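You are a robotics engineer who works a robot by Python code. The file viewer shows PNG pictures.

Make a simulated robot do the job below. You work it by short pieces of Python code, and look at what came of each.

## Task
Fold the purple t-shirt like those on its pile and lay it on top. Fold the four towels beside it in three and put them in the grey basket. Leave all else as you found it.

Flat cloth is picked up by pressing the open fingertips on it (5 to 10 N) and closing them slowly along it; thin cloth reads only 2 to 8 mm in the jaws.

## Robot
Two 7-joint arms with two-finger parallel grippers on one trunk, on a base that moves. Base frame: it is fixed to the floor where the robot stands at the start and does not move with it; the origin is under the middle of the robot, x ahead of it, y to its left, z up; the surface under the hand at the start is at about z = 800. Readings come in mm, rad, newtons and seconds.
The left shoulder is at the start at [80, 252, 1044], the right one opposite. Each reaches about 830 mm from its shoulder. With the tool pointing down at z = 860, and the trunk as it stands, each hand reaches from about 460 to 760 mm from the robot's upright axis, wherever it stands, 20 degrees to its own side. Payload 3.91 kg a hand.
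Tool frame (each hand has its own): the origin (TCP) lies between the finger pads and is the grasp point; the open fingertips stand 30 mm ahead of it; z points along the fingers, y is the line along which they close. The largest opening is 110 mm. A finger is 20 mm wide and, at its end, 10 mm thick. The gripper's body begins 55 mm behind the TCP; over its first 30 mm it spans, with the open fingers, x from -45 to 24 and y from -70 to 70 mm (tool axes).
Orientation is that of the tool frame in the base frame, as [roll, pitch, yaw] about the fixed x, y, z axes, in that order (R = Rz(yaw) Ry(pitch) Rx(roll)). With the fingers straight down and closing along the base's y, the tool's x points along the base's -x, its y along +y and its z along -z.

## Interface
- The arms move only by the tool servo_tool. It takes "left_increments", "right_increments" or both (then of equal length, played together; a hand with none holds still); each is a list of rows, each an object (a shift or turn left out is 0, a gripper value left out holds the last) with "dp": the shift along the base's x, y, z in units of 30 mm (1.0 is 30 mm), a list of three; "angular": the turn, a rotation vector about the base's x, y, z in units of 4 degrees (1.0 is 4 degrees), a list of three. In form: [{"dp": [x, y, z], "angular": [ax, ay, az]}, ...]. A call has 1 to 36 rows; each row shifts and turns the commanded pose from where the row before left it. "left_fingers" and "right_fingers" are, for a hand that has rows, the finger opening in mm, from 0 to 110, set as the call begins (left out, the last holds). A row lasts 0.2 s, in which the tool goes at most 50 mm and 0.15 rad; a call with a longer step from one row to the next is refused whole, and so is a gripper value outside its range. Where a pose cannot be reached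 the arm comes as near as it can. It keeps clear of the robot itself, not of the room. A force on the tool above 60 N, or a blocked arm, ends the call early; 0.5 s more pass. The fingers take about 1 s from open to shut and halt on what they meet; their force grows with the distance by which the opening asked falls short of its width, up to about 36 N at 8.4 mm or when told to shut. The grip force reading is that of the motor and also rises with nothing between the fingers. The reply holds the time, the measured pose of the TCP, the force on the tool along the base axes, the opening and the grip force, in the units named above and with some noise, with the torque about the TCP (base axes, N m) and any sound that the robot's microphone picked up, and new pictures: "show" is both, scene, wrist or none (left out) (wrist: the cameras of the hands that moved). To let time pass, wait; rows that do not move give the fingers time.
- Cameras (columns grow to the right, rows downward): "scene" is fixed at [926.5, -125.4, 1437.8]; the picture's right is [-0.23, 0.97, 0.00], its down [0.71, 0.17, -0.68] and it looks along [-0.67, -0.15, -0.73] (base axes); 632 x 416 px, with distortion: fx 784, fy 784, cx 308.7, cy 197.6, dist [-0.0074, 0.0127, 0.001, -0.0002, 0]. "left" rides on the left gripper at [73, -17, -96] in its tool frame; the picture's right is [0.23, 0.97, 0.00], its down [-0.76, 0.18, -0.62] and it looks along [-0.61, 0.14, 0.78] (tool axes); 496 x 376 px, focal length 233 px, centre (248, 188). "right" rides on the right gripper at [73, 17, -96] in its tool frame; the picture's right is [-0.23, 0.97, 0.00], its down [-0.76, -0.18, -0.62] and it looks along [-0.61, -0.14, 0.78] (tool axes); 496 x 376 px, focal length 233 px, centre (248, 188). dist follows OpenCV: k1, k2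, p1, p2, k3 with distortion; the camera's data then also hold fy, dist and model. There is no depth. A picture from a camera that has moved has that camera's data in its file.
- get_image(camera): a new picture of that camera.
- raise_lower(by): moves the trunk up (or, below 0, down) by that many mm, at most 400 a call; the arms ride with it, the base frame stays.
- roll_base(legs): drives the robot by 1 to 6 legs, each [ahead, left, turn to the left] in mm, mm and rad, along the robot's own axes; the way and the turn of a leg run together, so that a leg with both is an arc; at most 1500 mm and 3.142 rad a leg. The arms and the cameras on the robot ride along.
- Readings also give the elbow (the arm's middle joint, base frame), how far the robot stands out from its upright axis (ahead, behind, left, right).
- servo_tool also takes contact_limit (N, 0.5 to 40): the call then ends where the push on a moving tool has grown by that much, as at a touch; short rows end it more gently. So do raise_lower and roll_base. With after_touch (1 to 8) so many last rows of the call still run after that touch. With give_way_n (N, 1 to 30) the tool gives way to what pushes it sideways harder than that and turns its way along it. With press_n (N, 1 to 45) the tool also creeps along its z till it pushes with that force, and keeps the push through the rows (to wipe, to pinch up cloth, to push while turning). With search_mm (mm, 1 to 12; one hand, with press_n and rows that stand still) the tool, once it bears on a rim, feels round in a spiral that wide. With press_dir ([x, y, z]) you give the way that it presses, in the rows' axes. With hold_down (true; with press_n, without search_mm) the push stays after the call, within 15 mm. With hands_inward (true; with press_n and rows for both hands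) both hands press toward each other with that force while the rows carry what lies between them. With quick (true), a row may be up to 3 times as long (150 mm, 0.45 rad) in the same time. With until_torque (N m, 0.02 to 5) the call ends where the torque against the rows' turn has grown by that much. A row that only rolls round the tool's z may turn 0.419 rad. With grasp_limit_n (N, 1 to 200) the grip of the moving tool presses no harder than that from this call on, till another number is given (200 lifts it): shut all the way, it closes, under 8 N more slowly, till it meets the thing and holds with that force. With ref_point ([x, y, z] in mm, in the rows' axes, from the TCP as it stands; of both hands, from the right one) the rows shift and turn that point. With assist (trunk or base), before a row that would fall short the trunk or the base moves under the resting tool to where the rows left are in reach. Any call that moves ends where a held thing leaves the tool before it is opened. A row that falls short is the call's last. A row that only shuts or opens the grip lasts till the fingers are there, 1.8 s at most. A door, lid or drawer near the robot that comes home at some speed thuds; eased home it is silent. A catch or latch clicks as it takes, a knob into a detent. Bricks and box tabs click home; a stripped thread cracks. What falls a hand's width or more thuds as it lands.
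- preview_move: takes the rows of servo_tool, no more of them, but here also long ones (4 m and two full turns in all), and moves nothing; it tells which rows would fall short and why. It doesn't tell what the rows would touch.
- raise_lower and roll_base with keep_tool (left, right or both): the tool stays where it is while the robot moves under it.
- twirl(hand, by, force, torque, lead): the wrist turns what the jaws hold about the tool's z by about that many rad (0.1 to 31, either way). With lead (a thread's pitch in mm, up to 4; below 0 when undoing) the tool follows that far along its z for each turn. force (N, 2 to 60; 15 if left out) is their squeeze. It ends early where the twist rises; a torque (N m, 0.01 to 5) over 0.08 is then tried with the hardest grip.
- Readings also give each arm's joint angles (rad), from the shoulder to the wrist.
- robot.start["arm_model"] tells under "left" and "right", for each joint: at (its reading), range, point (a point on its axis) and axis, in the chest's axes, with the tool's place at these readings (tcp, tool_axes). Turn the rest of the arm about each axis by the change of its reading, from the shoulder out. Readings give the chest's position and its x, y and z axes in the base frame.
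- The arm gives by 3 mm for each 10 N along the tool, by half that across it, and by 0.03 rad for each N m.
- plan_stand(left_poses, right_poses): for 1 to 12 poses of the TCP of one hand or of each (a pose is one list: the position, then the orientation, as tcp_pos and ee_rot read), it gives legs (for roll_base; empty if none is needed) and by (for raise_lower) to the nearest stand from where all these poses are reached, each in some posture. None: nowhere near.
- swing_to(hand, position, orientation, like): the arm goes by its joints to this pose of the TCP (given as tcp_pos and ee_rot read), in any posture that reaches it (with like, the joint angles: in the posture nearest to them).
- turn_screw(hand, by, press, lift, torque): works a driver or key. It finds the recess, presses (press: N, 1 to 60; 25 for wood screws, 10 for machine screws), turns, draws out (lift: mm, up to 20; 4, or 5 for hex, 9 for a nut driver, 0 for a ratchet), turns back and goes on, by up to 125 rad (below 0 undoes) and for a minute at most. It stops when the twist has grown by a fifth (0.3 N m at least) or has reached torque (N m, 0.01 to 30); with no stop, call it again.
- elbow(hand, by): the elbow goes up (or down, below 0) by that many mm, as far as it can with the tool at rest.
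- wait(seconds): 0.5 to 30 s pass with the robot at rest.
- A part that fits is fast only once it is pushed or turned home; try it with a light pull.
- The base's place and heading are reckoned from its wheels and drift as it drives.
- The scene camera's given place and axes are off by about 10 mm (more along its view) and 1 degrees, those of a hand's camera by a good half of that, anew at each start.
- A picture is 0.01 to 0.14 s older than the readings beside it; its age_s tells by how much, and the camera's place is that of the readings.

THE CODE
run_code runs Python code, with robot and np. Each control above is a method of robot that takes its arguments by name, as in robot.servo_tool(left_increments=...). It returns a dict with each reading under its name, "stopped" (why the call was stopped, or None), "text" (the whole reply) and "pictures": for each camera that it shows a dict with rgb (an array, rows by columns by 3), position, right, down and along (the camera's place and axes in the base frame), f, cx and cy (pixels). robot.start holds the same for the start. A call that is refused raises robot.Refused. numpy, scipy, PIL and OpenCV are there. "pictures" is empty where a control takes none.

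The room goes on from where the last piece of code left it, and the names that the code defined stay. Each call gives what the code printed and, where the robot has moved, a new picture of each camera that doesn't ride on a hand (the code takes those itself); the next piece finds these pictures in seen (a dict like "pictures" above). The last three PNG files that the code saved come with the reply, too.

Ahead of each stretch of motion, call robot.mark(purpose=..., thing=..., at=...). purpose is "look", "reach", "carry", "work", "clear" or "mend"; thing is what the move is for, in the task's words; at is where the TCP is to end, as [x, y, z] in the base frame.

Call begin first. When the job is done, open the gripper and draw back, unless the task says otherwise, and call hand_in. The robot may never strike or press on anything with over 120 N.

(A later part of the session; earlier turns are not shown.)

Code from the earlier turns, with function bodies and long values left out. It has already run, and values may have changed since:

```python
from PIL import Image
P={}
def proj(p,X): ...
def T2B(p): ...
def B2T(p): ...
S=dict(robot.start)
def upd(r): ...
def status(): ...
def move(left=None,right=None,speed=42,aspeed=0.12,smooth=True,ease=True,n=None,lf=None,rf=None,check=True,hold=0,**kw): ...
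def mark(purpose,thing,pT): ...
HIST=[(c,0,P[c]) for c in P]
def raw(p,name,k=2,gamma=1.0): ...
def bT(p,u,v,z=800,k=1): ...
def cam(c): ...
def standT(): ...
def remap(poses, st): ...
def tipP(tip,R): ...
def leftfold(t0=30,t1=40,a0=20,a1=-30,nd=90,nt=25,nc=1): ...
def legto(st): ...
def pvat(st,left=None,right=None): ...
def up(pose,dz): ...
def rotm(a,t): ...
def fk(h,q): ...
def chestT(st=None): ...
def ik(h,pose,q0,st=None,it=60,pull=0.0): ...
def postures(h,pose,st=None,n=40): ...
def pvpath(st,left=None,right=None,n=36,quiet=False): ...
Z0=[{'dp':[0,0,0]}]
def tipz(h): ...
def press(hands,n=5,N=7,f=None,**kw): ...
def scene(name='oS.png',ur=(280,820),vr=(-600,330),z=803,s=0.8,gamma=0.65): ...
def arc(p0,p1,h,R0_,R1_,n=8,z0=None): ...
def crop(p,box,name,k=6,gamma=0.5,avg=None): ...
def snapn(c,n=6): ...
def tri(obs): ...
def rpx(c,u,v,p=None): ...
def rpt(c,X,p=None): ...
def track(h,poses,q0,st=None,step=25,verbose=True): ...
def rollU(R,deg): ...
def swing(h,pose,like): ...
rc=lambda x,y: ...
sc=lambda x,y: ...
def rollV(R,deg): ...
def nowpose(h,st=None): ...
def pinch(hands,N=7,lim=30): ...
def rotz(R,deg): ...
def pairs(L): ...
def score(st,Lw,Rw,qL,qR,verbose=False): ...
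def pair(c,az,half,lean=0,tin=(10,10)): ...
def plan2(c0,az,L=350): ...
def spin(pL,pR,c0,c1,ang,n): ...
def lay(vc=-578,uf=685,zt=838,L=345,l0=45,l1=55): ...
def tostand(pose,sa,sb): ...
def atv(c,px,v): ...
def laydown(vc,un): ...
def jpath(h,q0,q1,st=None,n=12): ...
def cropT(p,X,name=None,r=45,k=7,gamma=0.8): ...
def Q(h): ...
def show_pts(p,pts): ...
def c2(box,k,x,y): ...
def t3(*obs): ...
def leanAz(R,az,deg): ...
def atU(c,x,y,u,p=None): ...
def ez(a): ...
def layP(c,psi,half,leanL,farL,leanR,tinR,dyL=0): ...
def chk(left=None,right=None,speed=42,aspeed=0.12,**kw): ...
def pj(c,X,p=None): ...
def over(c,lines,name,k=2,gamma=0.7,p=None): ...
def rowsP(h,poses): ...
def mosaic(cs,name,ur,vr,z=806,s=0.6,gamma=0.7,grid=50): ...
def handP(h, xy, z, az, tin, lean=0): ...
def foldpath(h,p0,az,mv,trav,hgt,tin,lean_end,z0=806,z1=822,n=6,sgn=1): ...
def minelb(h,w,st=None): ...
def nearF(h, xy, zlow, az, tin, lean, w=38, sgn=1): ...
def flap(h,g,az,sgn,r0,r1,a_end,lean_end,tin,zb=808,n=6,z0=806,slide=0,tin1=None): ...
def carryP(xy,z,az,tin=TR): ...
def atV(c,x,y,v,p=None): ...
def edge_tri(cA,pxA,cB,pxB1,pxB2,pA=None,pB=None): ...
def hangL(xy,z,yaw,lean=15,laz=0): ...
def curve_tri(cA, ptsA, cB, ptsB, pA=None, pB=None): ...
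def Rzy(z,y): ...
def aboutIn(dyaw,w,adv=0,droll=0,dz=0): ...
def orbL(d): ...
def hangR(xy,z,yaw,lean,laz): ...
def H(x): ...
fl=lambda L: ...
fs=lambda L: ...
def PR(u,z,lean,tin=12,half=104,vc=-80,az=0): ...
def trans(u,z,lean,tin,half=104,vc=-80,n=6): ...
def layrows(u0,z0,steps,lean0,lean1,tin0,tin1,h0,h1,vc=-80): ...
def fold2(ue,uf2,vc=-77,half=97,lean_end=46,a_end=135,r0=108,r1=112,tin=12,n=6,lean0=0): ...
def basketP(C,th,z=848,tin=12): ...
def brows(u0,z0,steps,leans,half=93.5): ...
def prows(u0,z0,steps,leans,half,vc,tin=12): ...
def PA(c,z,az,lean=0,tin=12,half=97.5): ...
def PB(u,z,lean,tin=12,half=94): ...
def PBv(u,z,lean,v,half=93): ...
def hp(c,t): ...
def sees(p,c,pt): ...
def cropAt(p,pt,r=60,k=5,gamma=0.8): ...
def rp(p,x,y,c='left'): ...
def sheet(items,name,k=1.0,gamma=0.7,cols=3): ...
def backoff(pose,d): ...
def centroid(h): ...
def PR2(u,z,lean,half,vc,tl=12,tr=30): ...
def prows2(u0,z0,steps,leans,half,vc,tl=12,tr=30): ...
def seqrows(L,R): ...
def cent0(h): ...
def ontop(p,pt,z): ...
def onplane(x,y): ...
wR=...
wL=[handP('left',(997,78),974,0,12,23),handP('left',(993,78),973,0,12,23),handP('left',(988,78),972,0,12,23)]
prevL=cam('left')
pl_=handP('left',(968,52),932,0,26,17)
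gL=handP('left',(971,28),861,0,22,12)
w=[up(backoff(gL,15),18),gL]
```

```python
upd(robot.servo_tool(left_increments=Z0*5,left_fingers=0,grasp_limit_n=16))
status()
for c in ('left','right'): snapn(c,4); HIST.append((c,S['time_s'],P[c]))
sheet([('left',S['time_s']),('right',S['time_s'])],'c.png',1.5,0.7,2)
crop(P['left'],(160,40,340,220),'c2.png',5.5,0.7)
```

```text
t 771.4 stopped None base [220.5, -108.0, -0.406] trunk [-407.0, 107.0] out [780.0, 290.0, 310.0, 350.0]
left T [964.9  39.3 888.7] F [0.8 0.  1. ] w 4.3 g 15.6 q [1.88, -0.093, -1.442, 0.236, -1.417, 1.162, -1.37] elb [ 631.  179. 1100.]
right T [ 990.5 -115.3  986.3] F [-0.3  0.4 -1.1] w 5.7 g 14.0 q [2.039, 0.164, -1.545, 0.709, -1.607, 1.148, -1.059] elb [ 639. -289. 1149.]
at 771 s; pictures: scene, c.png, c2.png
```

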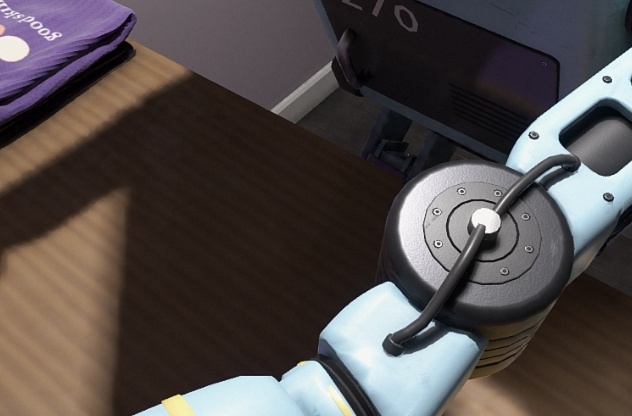

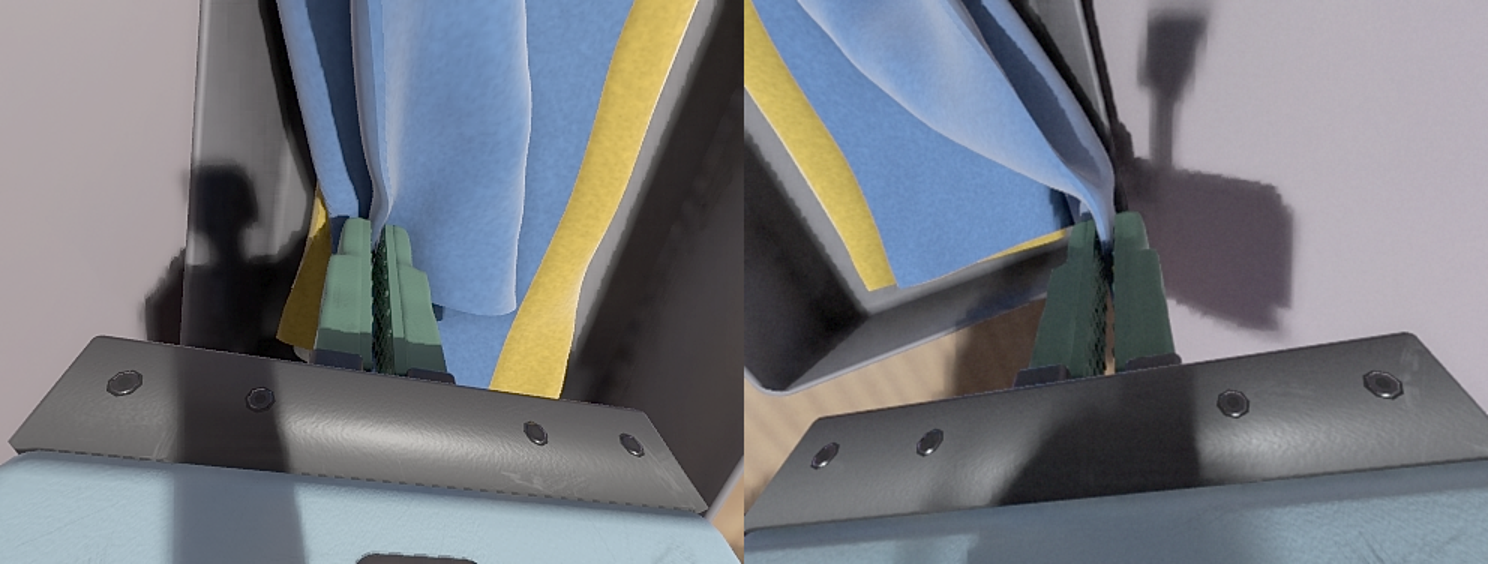

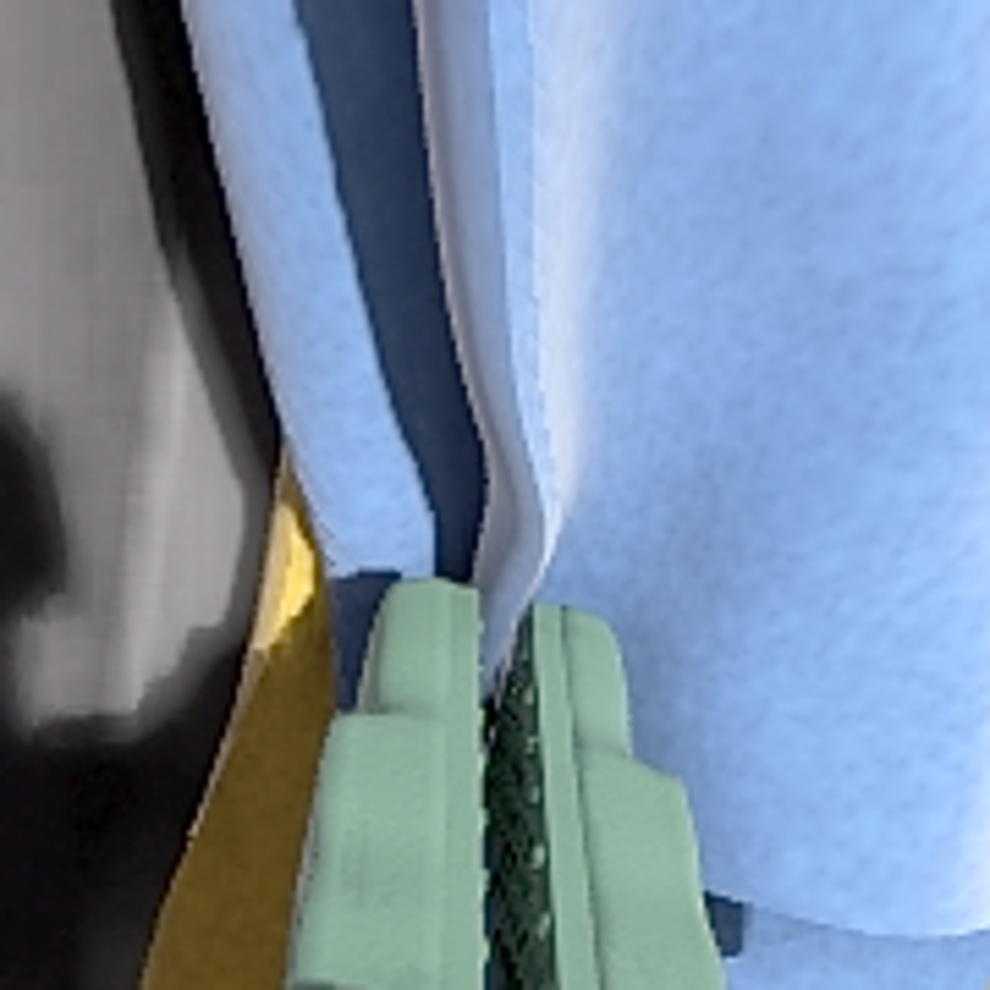

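```python
wL=[handP('left',(978,50),908,0,18,16),handP('left',(998,72),968,0,12,23)]
wR=[handP('right',(1002,-109),961,0,12,23),handP('right',(1001,-109),963,0,12,23)]
print(chk(wL,wR,speed=18,aspeed=0.08))
mark('mend','blue towel',wL[-1][0])
move(wL,wR,speed=18,aspeed=0.08,hold=1)
status(); print(tipz('left'),tipz('right'))
for c in ('left','right'): snapn(c,4); HIST.append((c,S['time_s'],P[c]))
sheet([('left',S['time_s']),('right',S['time_s'])],'c.png',1.5,0.8,2)
mosaic([cam('left'),cam('right')],'m.png',(800,1060),(-200,180),z=850,s=0.55,gamma=0.9)
```

```text
every row is in reach
t 773.4 stopped None base [220.5, -108.0, -0.406] trunk [-407.0, 107.0] out [780.0, 290.0, 340.0, 350.0]
left T [987.2  78.  995.5] F [ 0.2  0.1 -0.5] w 4.2 g 15.6 q [2.039, 0.129, -1.496, 0.691, -1.655, 1.182, -1.051] elb [ 639.  254. 1150.]
right T [ 989.2 -115.3  989.9] F [-0.2  0.1 -0.8] w 5.7 g 13.4 q [2.046, 0.173, -1.543, 0.723, -1.604, 1.154, -1.059] elb [ 639. -291. 1151.]
[998.62765418  71.87173387 968.45981837] [1000.66037645 -108.92970663  962.90839168]
at 774 s; pictures: scene, c.png, m.png
```

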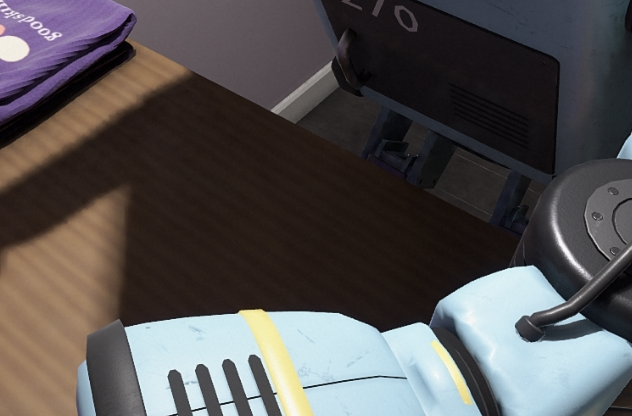

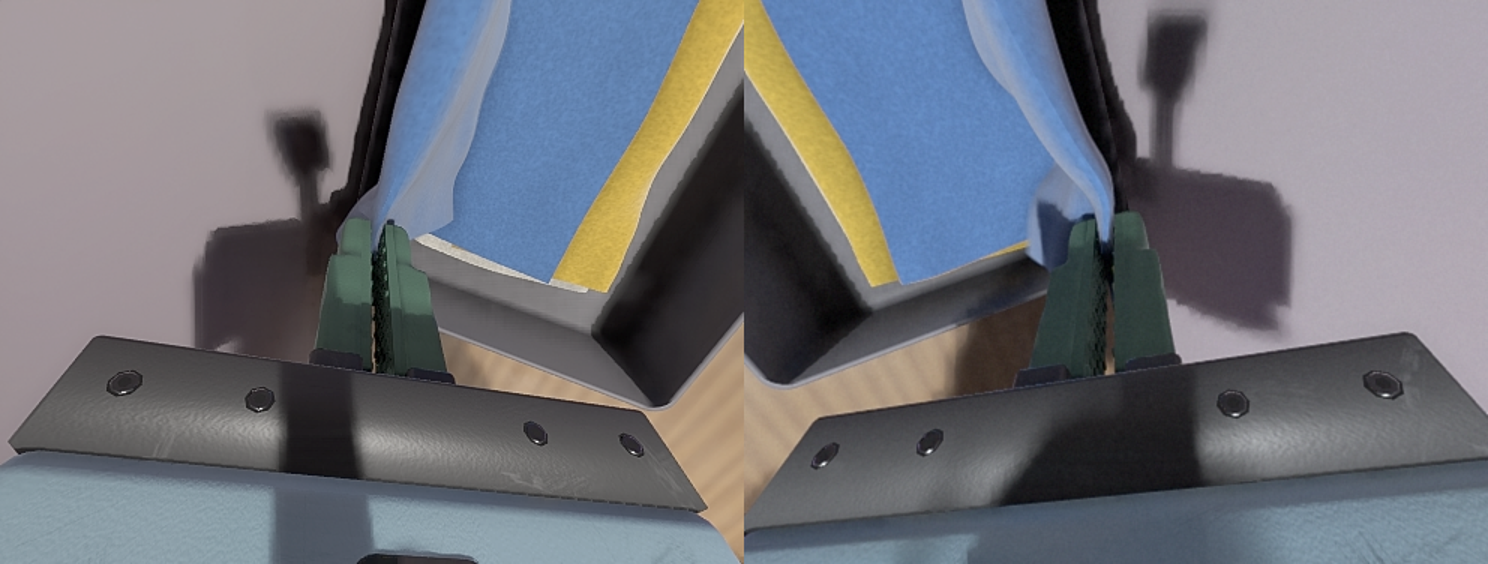

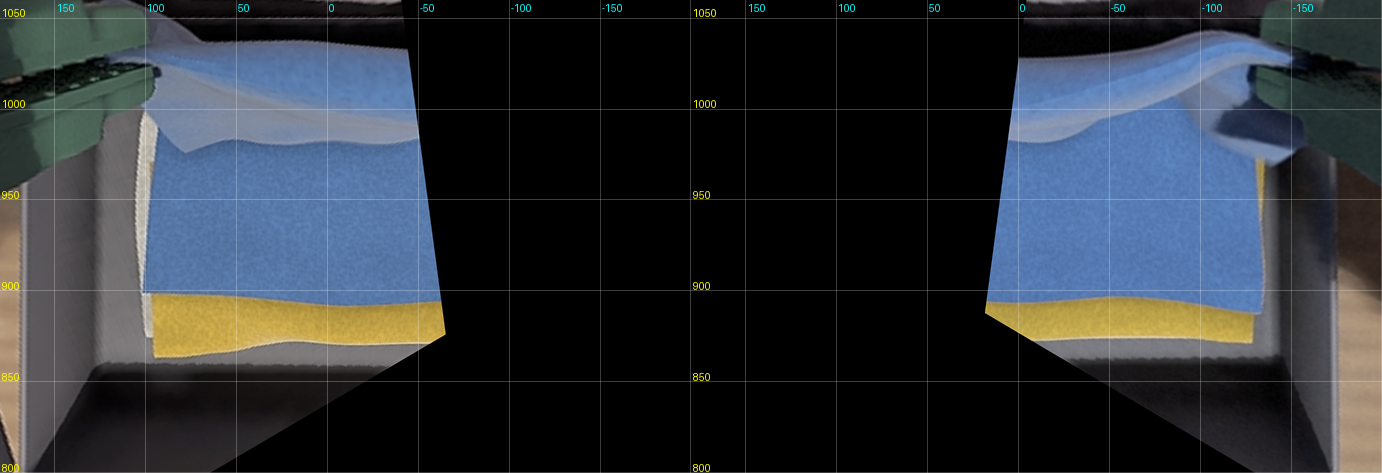

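```python
a_=handP('left',(999,81),982,0,12,23); b_=handP('right',(1001,-110),962,0,12,23)
mark('mend','blue towel',a_[0])
move([a_],[b_],n=3,hold=1)
status(); print(tipz('left'),tipz('right'))
for c in ('left','right'): snapn(c,4); HIST.append((c,S['time_s'],P[c]))
sheet([('left',S['time_s']),('right',S['time_s'])],'c.png',1.5,0.8,2)
mosaic([cam('left'),cam('right')],'m.png',(800,1060),(-200,180),z=850,s=0.55,gamma=0.9)
```

```text
t 775.0 stopped None base [220.5, -108.0, -0.406] trunk [-407.0, 107.0] out [780.0, 290.0, 340.0, 340.0]
left T [ 987.6   86.9 1008.4] F [ 0.2 -1.3 -0.4] w 4.2 g 15.3 q [2.054, 0.157, -1.485, 0.714, -1.644, 1.196, -1.056] elb [ 638.  263. 1156.]
right T [ 989.6 -115.5  989.4] F [-0.3  1.5 -0.3] w 5.7 g 13.6 q [2.046, 0.161, -1.545, 0.702, -1.604, 1.161, -1.061] elb [ 640. -288. 1151.]
[999.12176482  80.52519369 981.46084407] [1000.93929067 -109.31798413  962.30574075]
at 775 s; pictures: scene, c.png, m.png
```

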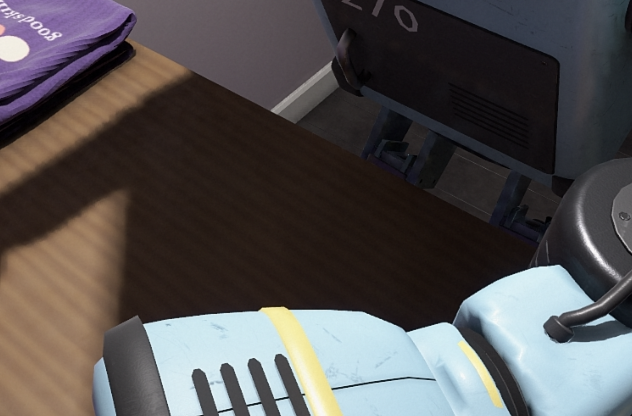

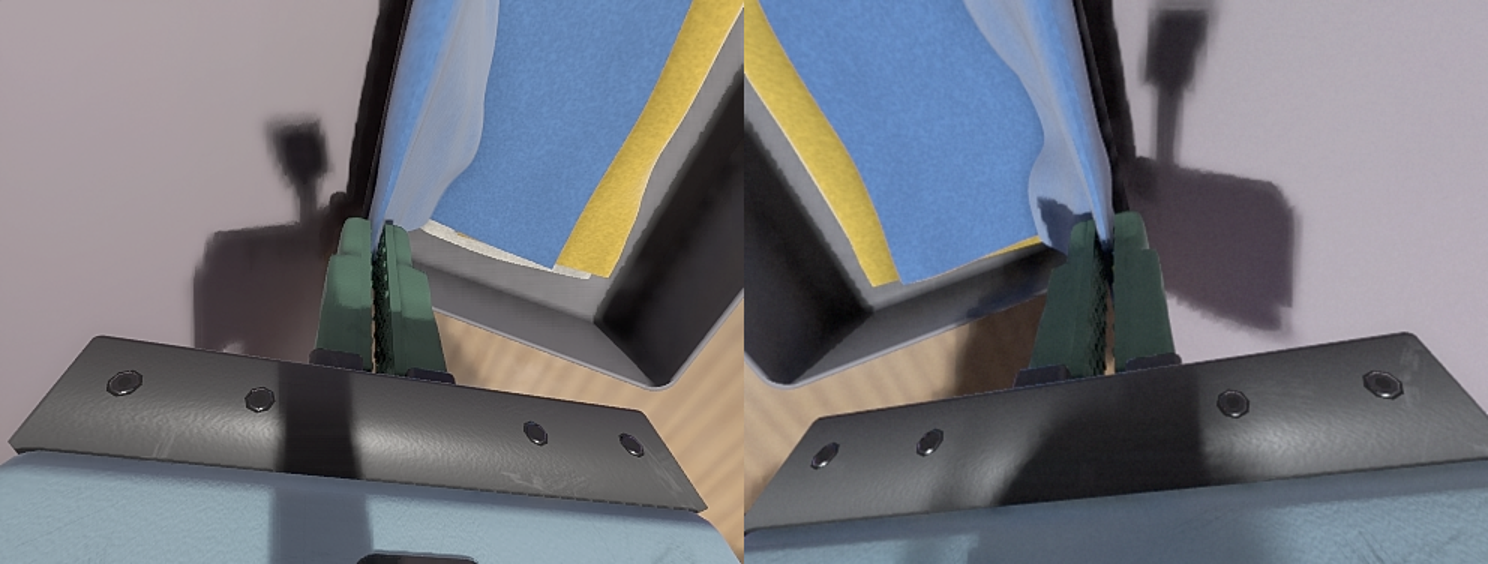

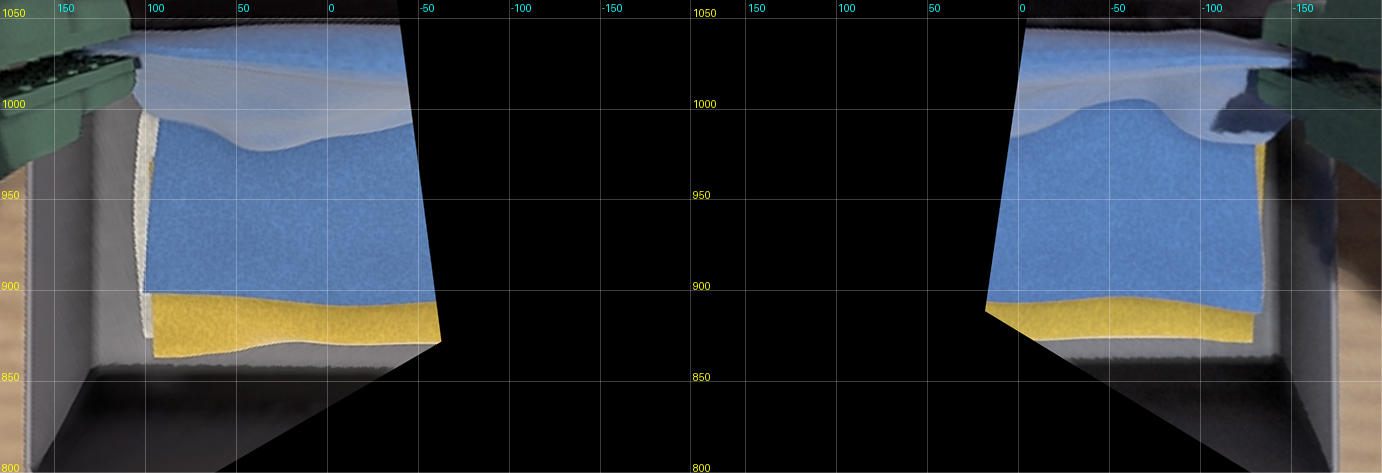

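```python
wL=[handP('left',(u,v),z,0,12,l) for u,v,z,l in [(982,79,973,24),(952,78,956,26),(918,77,926,29),(896,77,895,32),(885,77,882,34)]]
wR=[handP('right',(u,v),z,0,12,l) for u,v,z,l in [(985,-110,951,24),(958,-111,936,26),(927,-111,911,29),(906,-111,887,32),(896,-111,877,34)]]
print(chk(wL,wR,speed=24))
mark('work','blue towel',wL[-1][0])
move(wL,wR,speed=24,hold=1)
status(); print(tipz('left'),tipz('right'))
for c in ('left','right'): snapn(c,4); HIST.append((c,S['time_s'],P[c]))
sheet([('left',S['time_s']),('right',S['time_s'])],'c.png',1.5,0.8,2)
mosaic([cam('left'),cam('right')],'m.png',(800,1060),(-200,180),z=860,s=0.55,gamma=0.9)
```

```text
every row is in reach
t 777.9 stopped None base [220.5, -108.0, -0.406] trunk [-407.0, 107.0] out [670.0, 290.0, 460.0, 470.0]
left T [868.3  83.2 906.6] F [ 0.5 -0.3 -0.3] w 4.2 g 15.1 q [1.906, 0.531, -1.651, 1.637, -2.175, 1.011, -0.347] elb [ 604.  382. 1105.]
right T [ 879.2 -117.7  901.6] F [-0.   0.1 -0.6] w 5.7 g 13.7 q [1.958, 0.536, -1.735, 1.6, -2.135, 0.941, -0.353] elb [ 607. -408. 1118.]
[884.72007306  76.98744522 882.2696362 ] [ 895.61077422 -111.46063729  877.23605092]
at 778 s; pictures: scene, c.png, m.png
```

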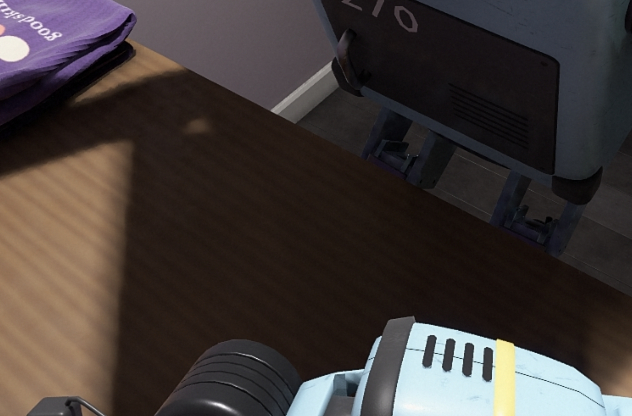

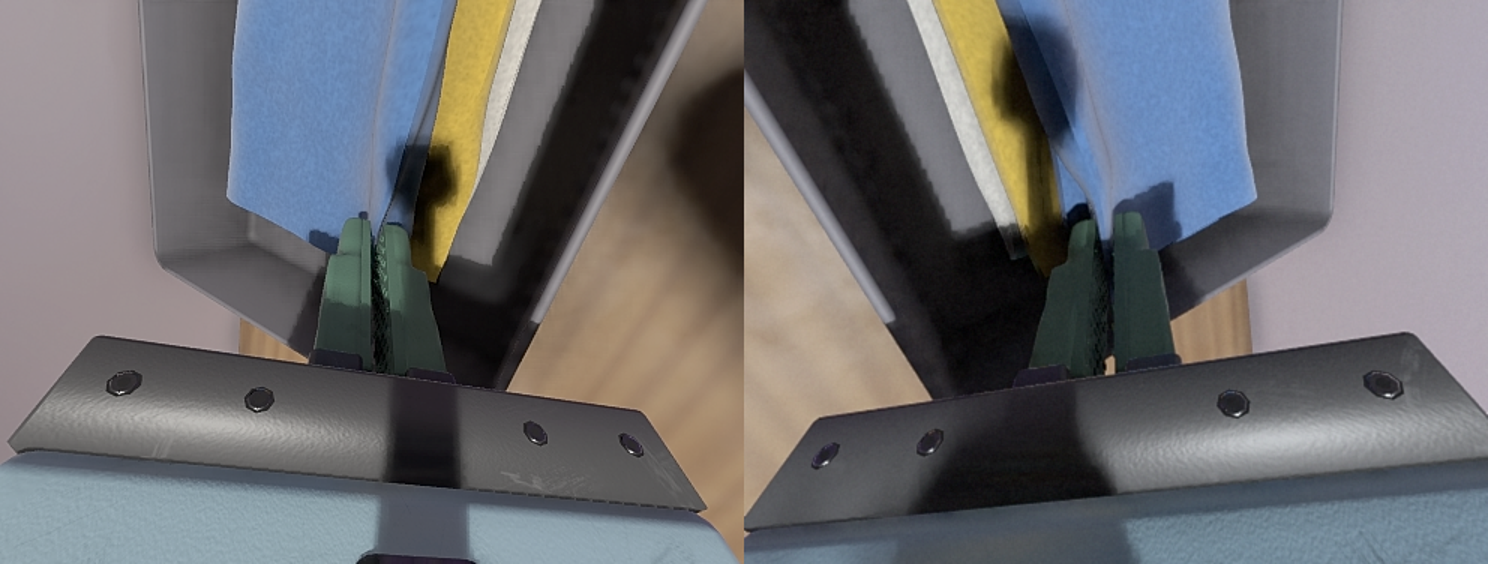

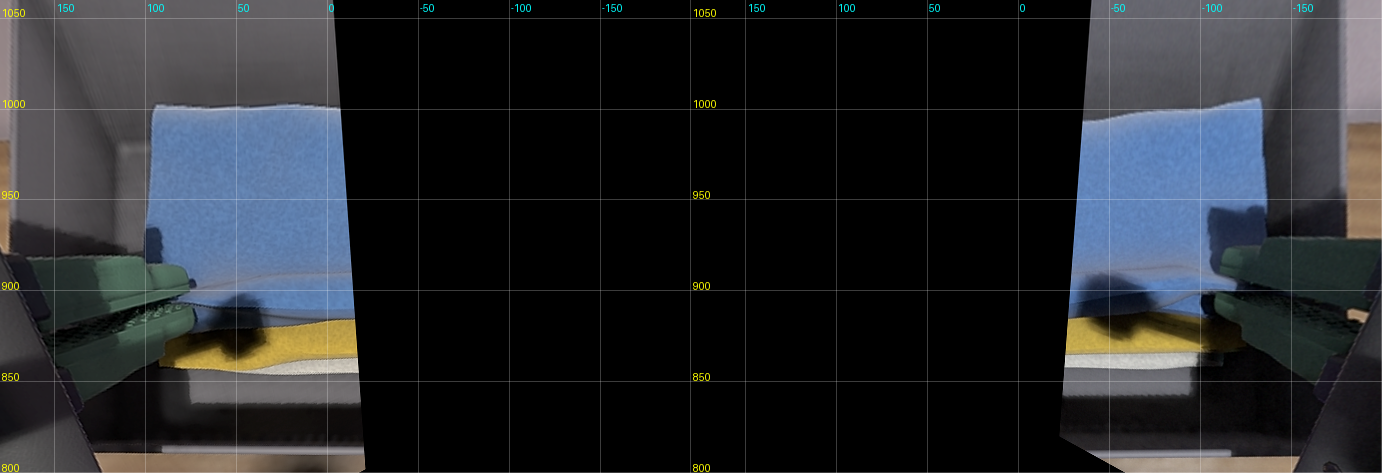

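```python
mark('clear','blue towel',PBv(880,965,14,-17,95)[0][0])
a0,b0=nowpose('left'),nowpose('right')
L=[a0]*3+[handP('left',(881,77),890,0,12,33),handP('left',(879,77),900,0,12,31)]
R=[b0]*3+[handP('right',(890,-111),886,0,12,33),handP('right',(886,-111),898,0,12,31)]
upd(robot.servo_tool(**seqrows(L,R),left_fingers=18,right_fingers=20))
for c in ('left','right'): snapn(c,4); HIST.append((c,S['time_s'],P[c]))
sheet([('left',S['time_s']),('right',S['time_s'])],'c.png',1.5,0.8,2)
mosaic([cam('left'),cam('right')],'m.png',(800,1060),(-200,180),z=860,s=0.55,gamma=0.9)
```

```text
at 780 s; pictures: scene, c.png, m.png
```

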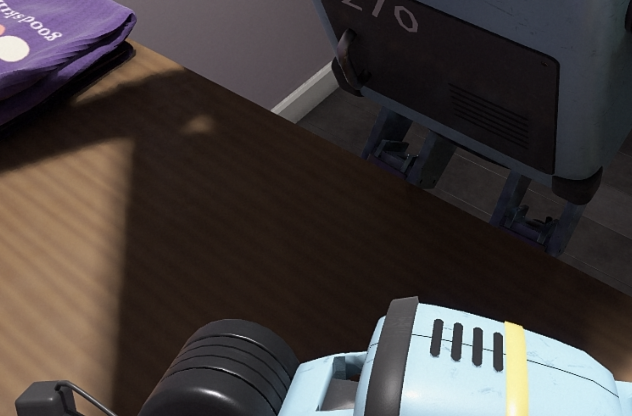

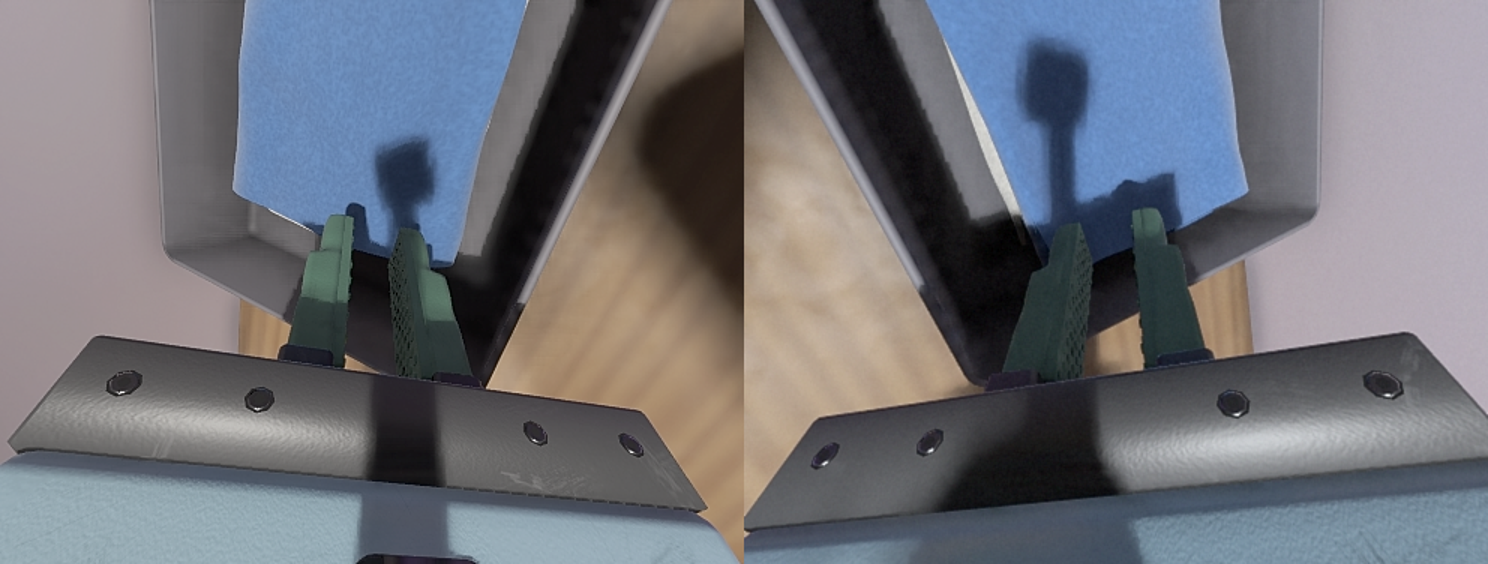

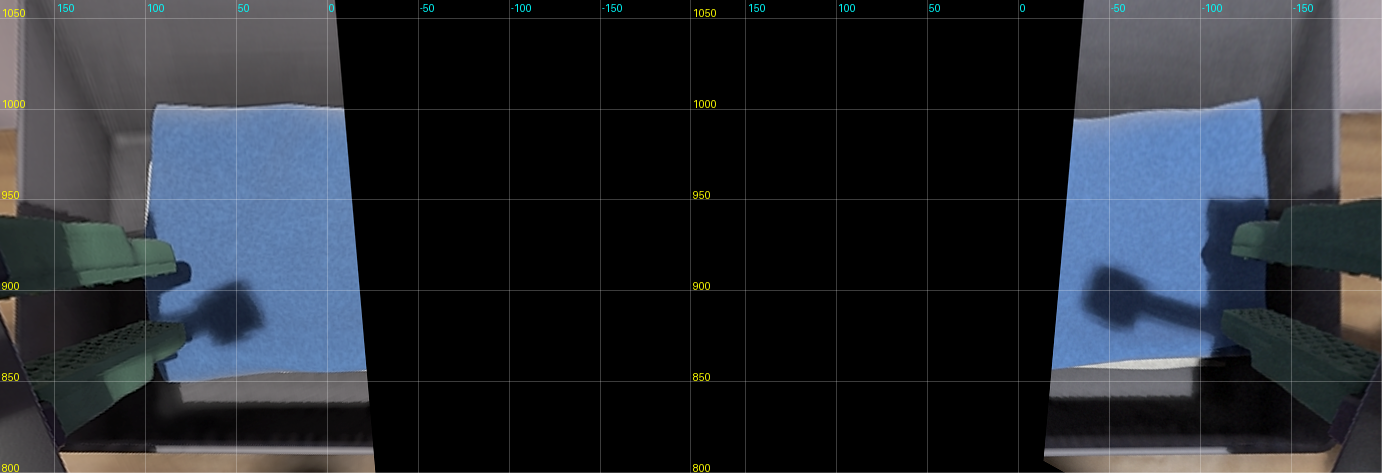

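```python
print([(c,t) for c,t,p in HIST if 672<t<716 and c=='left'])
def cropAt(p,pt,r=60,k=5,gamma=0.8):
    u,v,d=proj(p,T2B(np.array(pt,float))[None]); x0=int(u[0])-r; y0=int(v[0])-r
    A=np.pad(p['rgb'],((r*2,r*2),(r*2,r*2),(0,0)))[y0+2*r:y0+4*r,x0+2*r:x0+4*r].astype(float)
    A=(A/np.percentile(A,99.5)).clip(0,1)**gamma
    print('origin',x0,y0,'k',k,'cam',B2T(p['position']).round(0))
    return np.array(Image.fromarray((255*A).astype('uint8')).resize((int(2*r*k),int(2*r*k)),Image.BICUBIC))
G1,G2,G3,G4=hp('left',701.3),hp('left',607.3),hp('left',2.1),hp('left',704.0)
Image.fromarray(np.concatenate([cropAt(G1,(550,430,830),75,5),cropAt(G2,(550,430,830),75,5)],1)).save('c.png')
Image.fromarray(np.concatenate([cropAt(G3,(550,430,830),60,6),cropAt(G4,(550,430,830),60,6)],1)).save('c2.png')
Image.fromarray(np.concatenate([cropAt(hp('left',615),(560,400,830),125,3),cropAt(hp('left',709),(550,430,830),62.5 and 62,6.05)],1)).save('c3.png')
```

```text
[('left', 672.2), ('left', 674.6), ('left', 678.3), ('left', 679.8), ('left', 688.2), ('left', 701.3), ('left', 704.0), ('left', 708.9), ('left', 711.7)]
origin 326 38 k 5 cam [ 762.  431. 1209.]
origin 265 88 k 5 cam [ 715.  327. 1138.]
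origin 262 46 k 6 cam [ 409.  240. 1290.]
origin 238 162 k 6 cam [ 672.  209. 1209.]
origin 287 40 k 3 cam [684. 335. 974.]
origin 271 196 k 6.05 cam [ 733.  173. 1183.]
at 780 s; pictures: c.png, c2.png, c3.png
```

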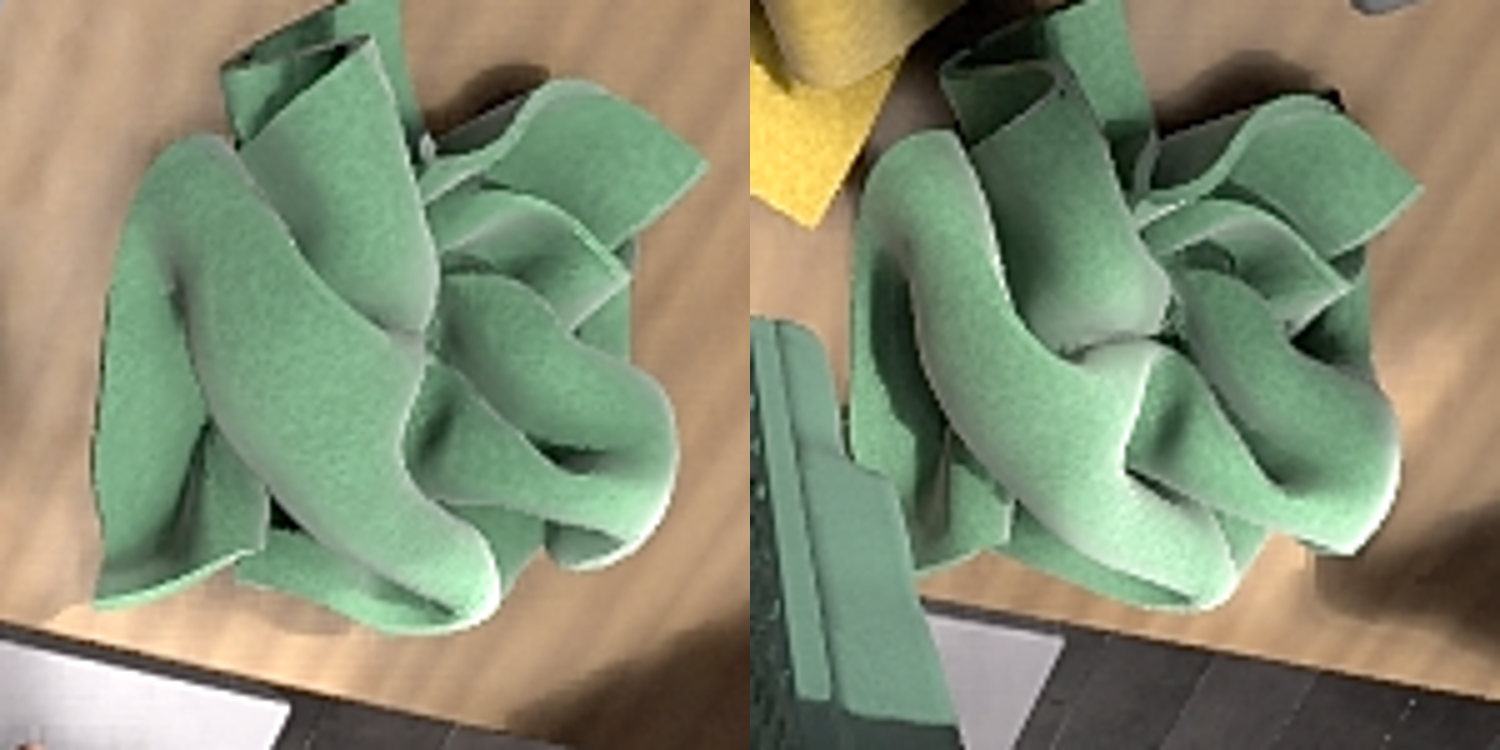

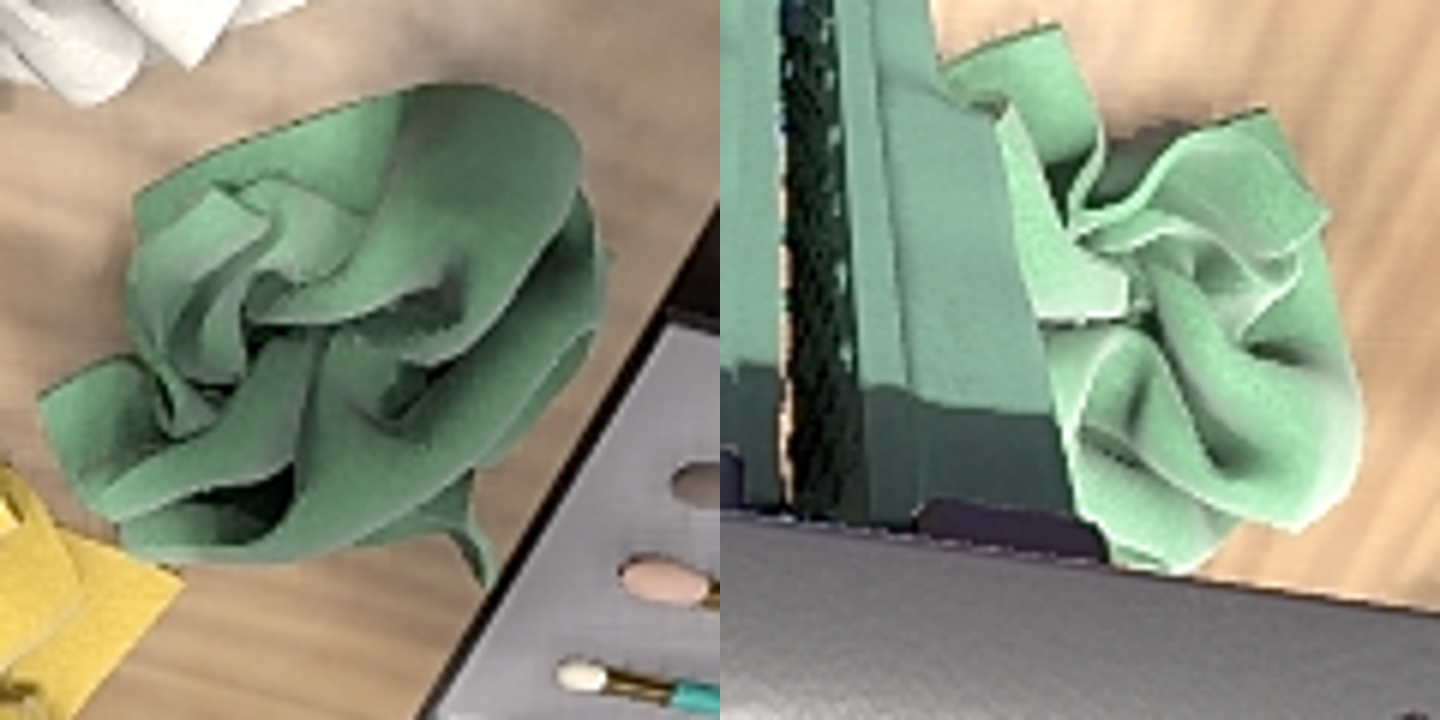

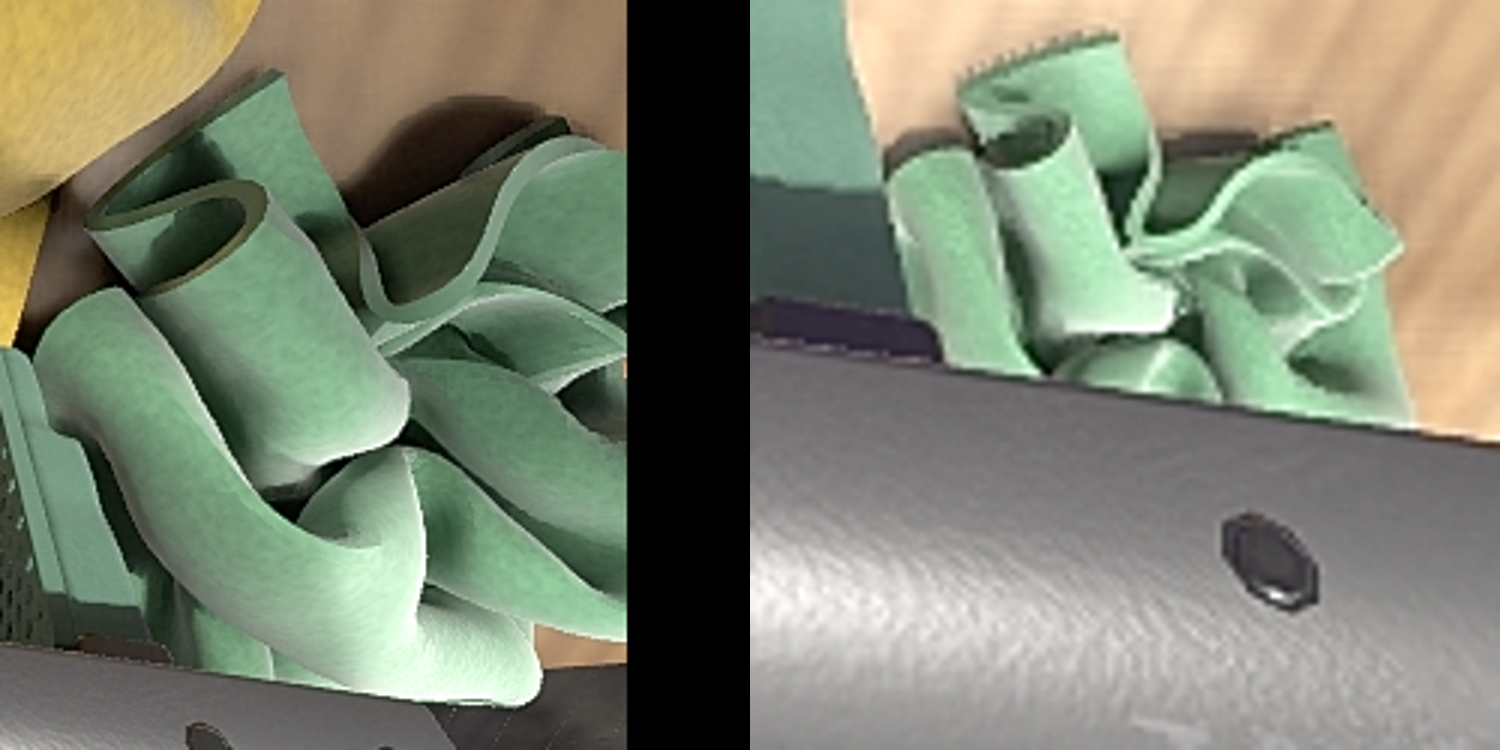

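```python
def g1(x,y): return rpx('left',326+x/5-.5,38+y/5-.5,G1)
def g2(x,y): return rpx('left',265+(x-750)/5-.5,88+y/5-.5,G2)
def g3(x,y): return rpx('left',262+x/6-.5,46+y/6-.5,G3)
def g4(x,y): return rpx('left',238+(x-720)/6-.5,162+y/6-.5,G4)
G5=hp('left',615)
def g5(x,y): return rpx('left',287+x/3-.5,40+y/3-.5,G5)
print('K4',tri([g1(98,607),g3(490,586)]))
print('K4 edge',tri([g1(265,548),g2(1008,540)]),tri([g1(265,548),g3(470,472)]))
print('K2',tri([g1(708,162),g2(1423,187),g4(1328,215)]),tri([g1(708,162),g3(213,187)]))
print('K1',tri([g5(278,70),g4(1060,26),g3(37,402)]))
print('S curl',tri([g5(88,222),g2(940,72),g1(222,72)]),tri([g5(262,190),g2(1062,62),g1(372,40)]))
print('short edge rise',tri([g5(360,238),g2(1152,145)]),tri([g5(385,315),g2(1140,205),g4(1075,215)]))
mosaic([G1,G2,G4,G5],'m.png',(440,680),(300,560),z=805,s=0.7,gamma=0.7,grid=20)
```

```text
K4 (array([610.7, 509. , 841.6]), [4.1, 4.1])
K4 edge (array([568.8, 482.7, 842.7]), [1.3, 1.3]) (array([570.5, 478.9, 844.4]), [4.1, 4.1])
K2 (array([502. , 359.2, 839.9]), [1.6, 1.1, 0.7]) (array([505.1, 357.8, 845.1]), [2.5, 2.5])
K1 (array([591.3, 331.4, 815. ]), [4.5, 3.4, 3.2])
S curl (array([629.9, 363.2, 823.9]), [1.9, 0.8, 2.1]) (array([606.4, 353. , 846.9]), [2.5, 2.8, 4.2])
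short edge rise (array([567.8, 368.6, 821.2]), [1.0, 1.0]) (array([571.1, 380.3, 837. ]), [2.1, 0.5, 2.3])
at 780 s; pictures: m.png
```

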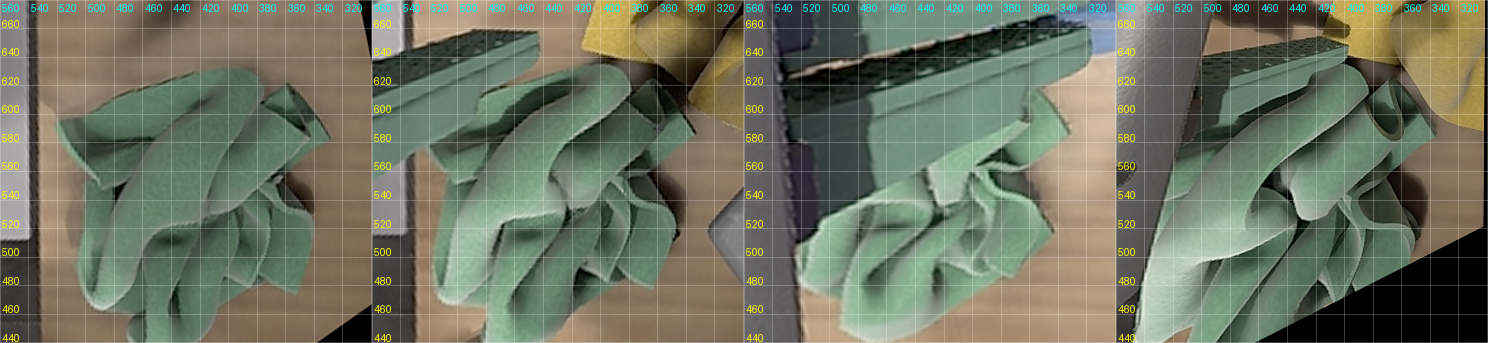

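```python
print('cabinet',bT(G2,1060,700,0,2.4),bT(G2,1130,632,0,2.4),bT(G2,1130,632,700,2.4))
p7=hp('left',711.7); print('chair',bT(p7,920,578,0,2),bT(p7,920,578,450,2),bT(p7,920,578,800,2))
stG=(140,225,0)
gL=handP('left',(597,500),822,121,-22,0)
gR=handP('right',(583,358),810,-52,15,0)
trv=PBv(850,985,10,-17,105)
for h,g,t in (('left',gL,trv[0]),('right',gR,trv[1])):
    # travel pose carried with the base
    o=track(h,[nowpose(h),t],Q(h),verbose=False); q=o[-1][0]
    t2=(t[0]+[stG[0]-245,stG[1]+11,0],t[1]); print(h,t2[0].round(0))
    track(h,[t2,up(g,110),g],q,stG)
```

```text
cabinet [-1111.45764595  1535.78098167     0.        ] [-1118.81449745  1217.21103177     0.        ] [  9.29558223 669.56901398 700.        ]
chair [-1165.96094245  1077.0390201      0.        ] [-392.11137243  658.5207354   450.        ] [209.77162648 333.00651397 800.        ]
left [ 740.  330. 1014.]
  [ 2.1   0.48 -1.52  1.44 -1.54  1.39 -0.63] err 0 elb [ 508.  603. 1167.] wr [ 708.  370. 1197.]
  [ 2.08  0.94 -1.67  1.68 -1.18  1.63  1.28] err 0 elb [ 420.  726. 1153.] wr [ 668.  542. 1136.]
  [ 1.9   0.9  -1.75  1.61 -1.29  1.43  1.2 ] err 0 elb [ 428.  718. 1110.] wr [ 668.  543. 1026.]
right [ 740.  108. 1014.]
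  [ 2.15  0.5  -1.6   1.45 -1.48  1.34 -0.64] err 0 elb [ 504. -163. 1181.] wr [ 708.   68. 1197.]
  [ 2.12 -0.05 -1.69  1.61 -1.71  1.3   1.02] err 0 elb [ 530.   17. 1170.] wr [ 538.  323. 1132.]
  [ 1.95 -0.08 -1.85  1.53 -1.88  1.15  1.05] err 0 elb [ 528.   27. 1109.] wr [ 538.  323. 1022.]
at 780 s; pictures: none, as the robot has not moved
```

```python
mark('reach','green towel',gL[0])
w=[PBv(872,940,22,-17,97),trv]
move([x[0] for x in w],[x[1] for x in w],speed=36)
for c in ('left','right'): snapn(c,3); HIST.append((c,S['time_s'],P[c]))
mosaic([cam('left'),cam('right')],'m2.png',(800,1060),(-200,180),z=860,s=0.55,gamma=0.9)
upd(robot.roll_base(legs=[legto(stG)])); print(S['stopped'],standT())
for c in ('left','right'): snapn(c,3); HIST.append((c,S['time_s'],P[c]))
GA=cam('left')
hL=up(gL,85); hR=up(gR,88)
wL=[handP('left',(660,440),950,60,-5,4),hL]; wR=[handP('right',(640,250),950,-26,14,4),hR]
print(chk(wL,wR,speed=42,aspeed=0.14))
raw(P['left'],'l.png',2,0.7)
```

```text
None (np.float64(138.70729616242843), np.float64(220.9336234965343), np.float64(0.008730399636250337))
every row is in reach
at 784 s; pictures: scene, m2.png, l.png
```

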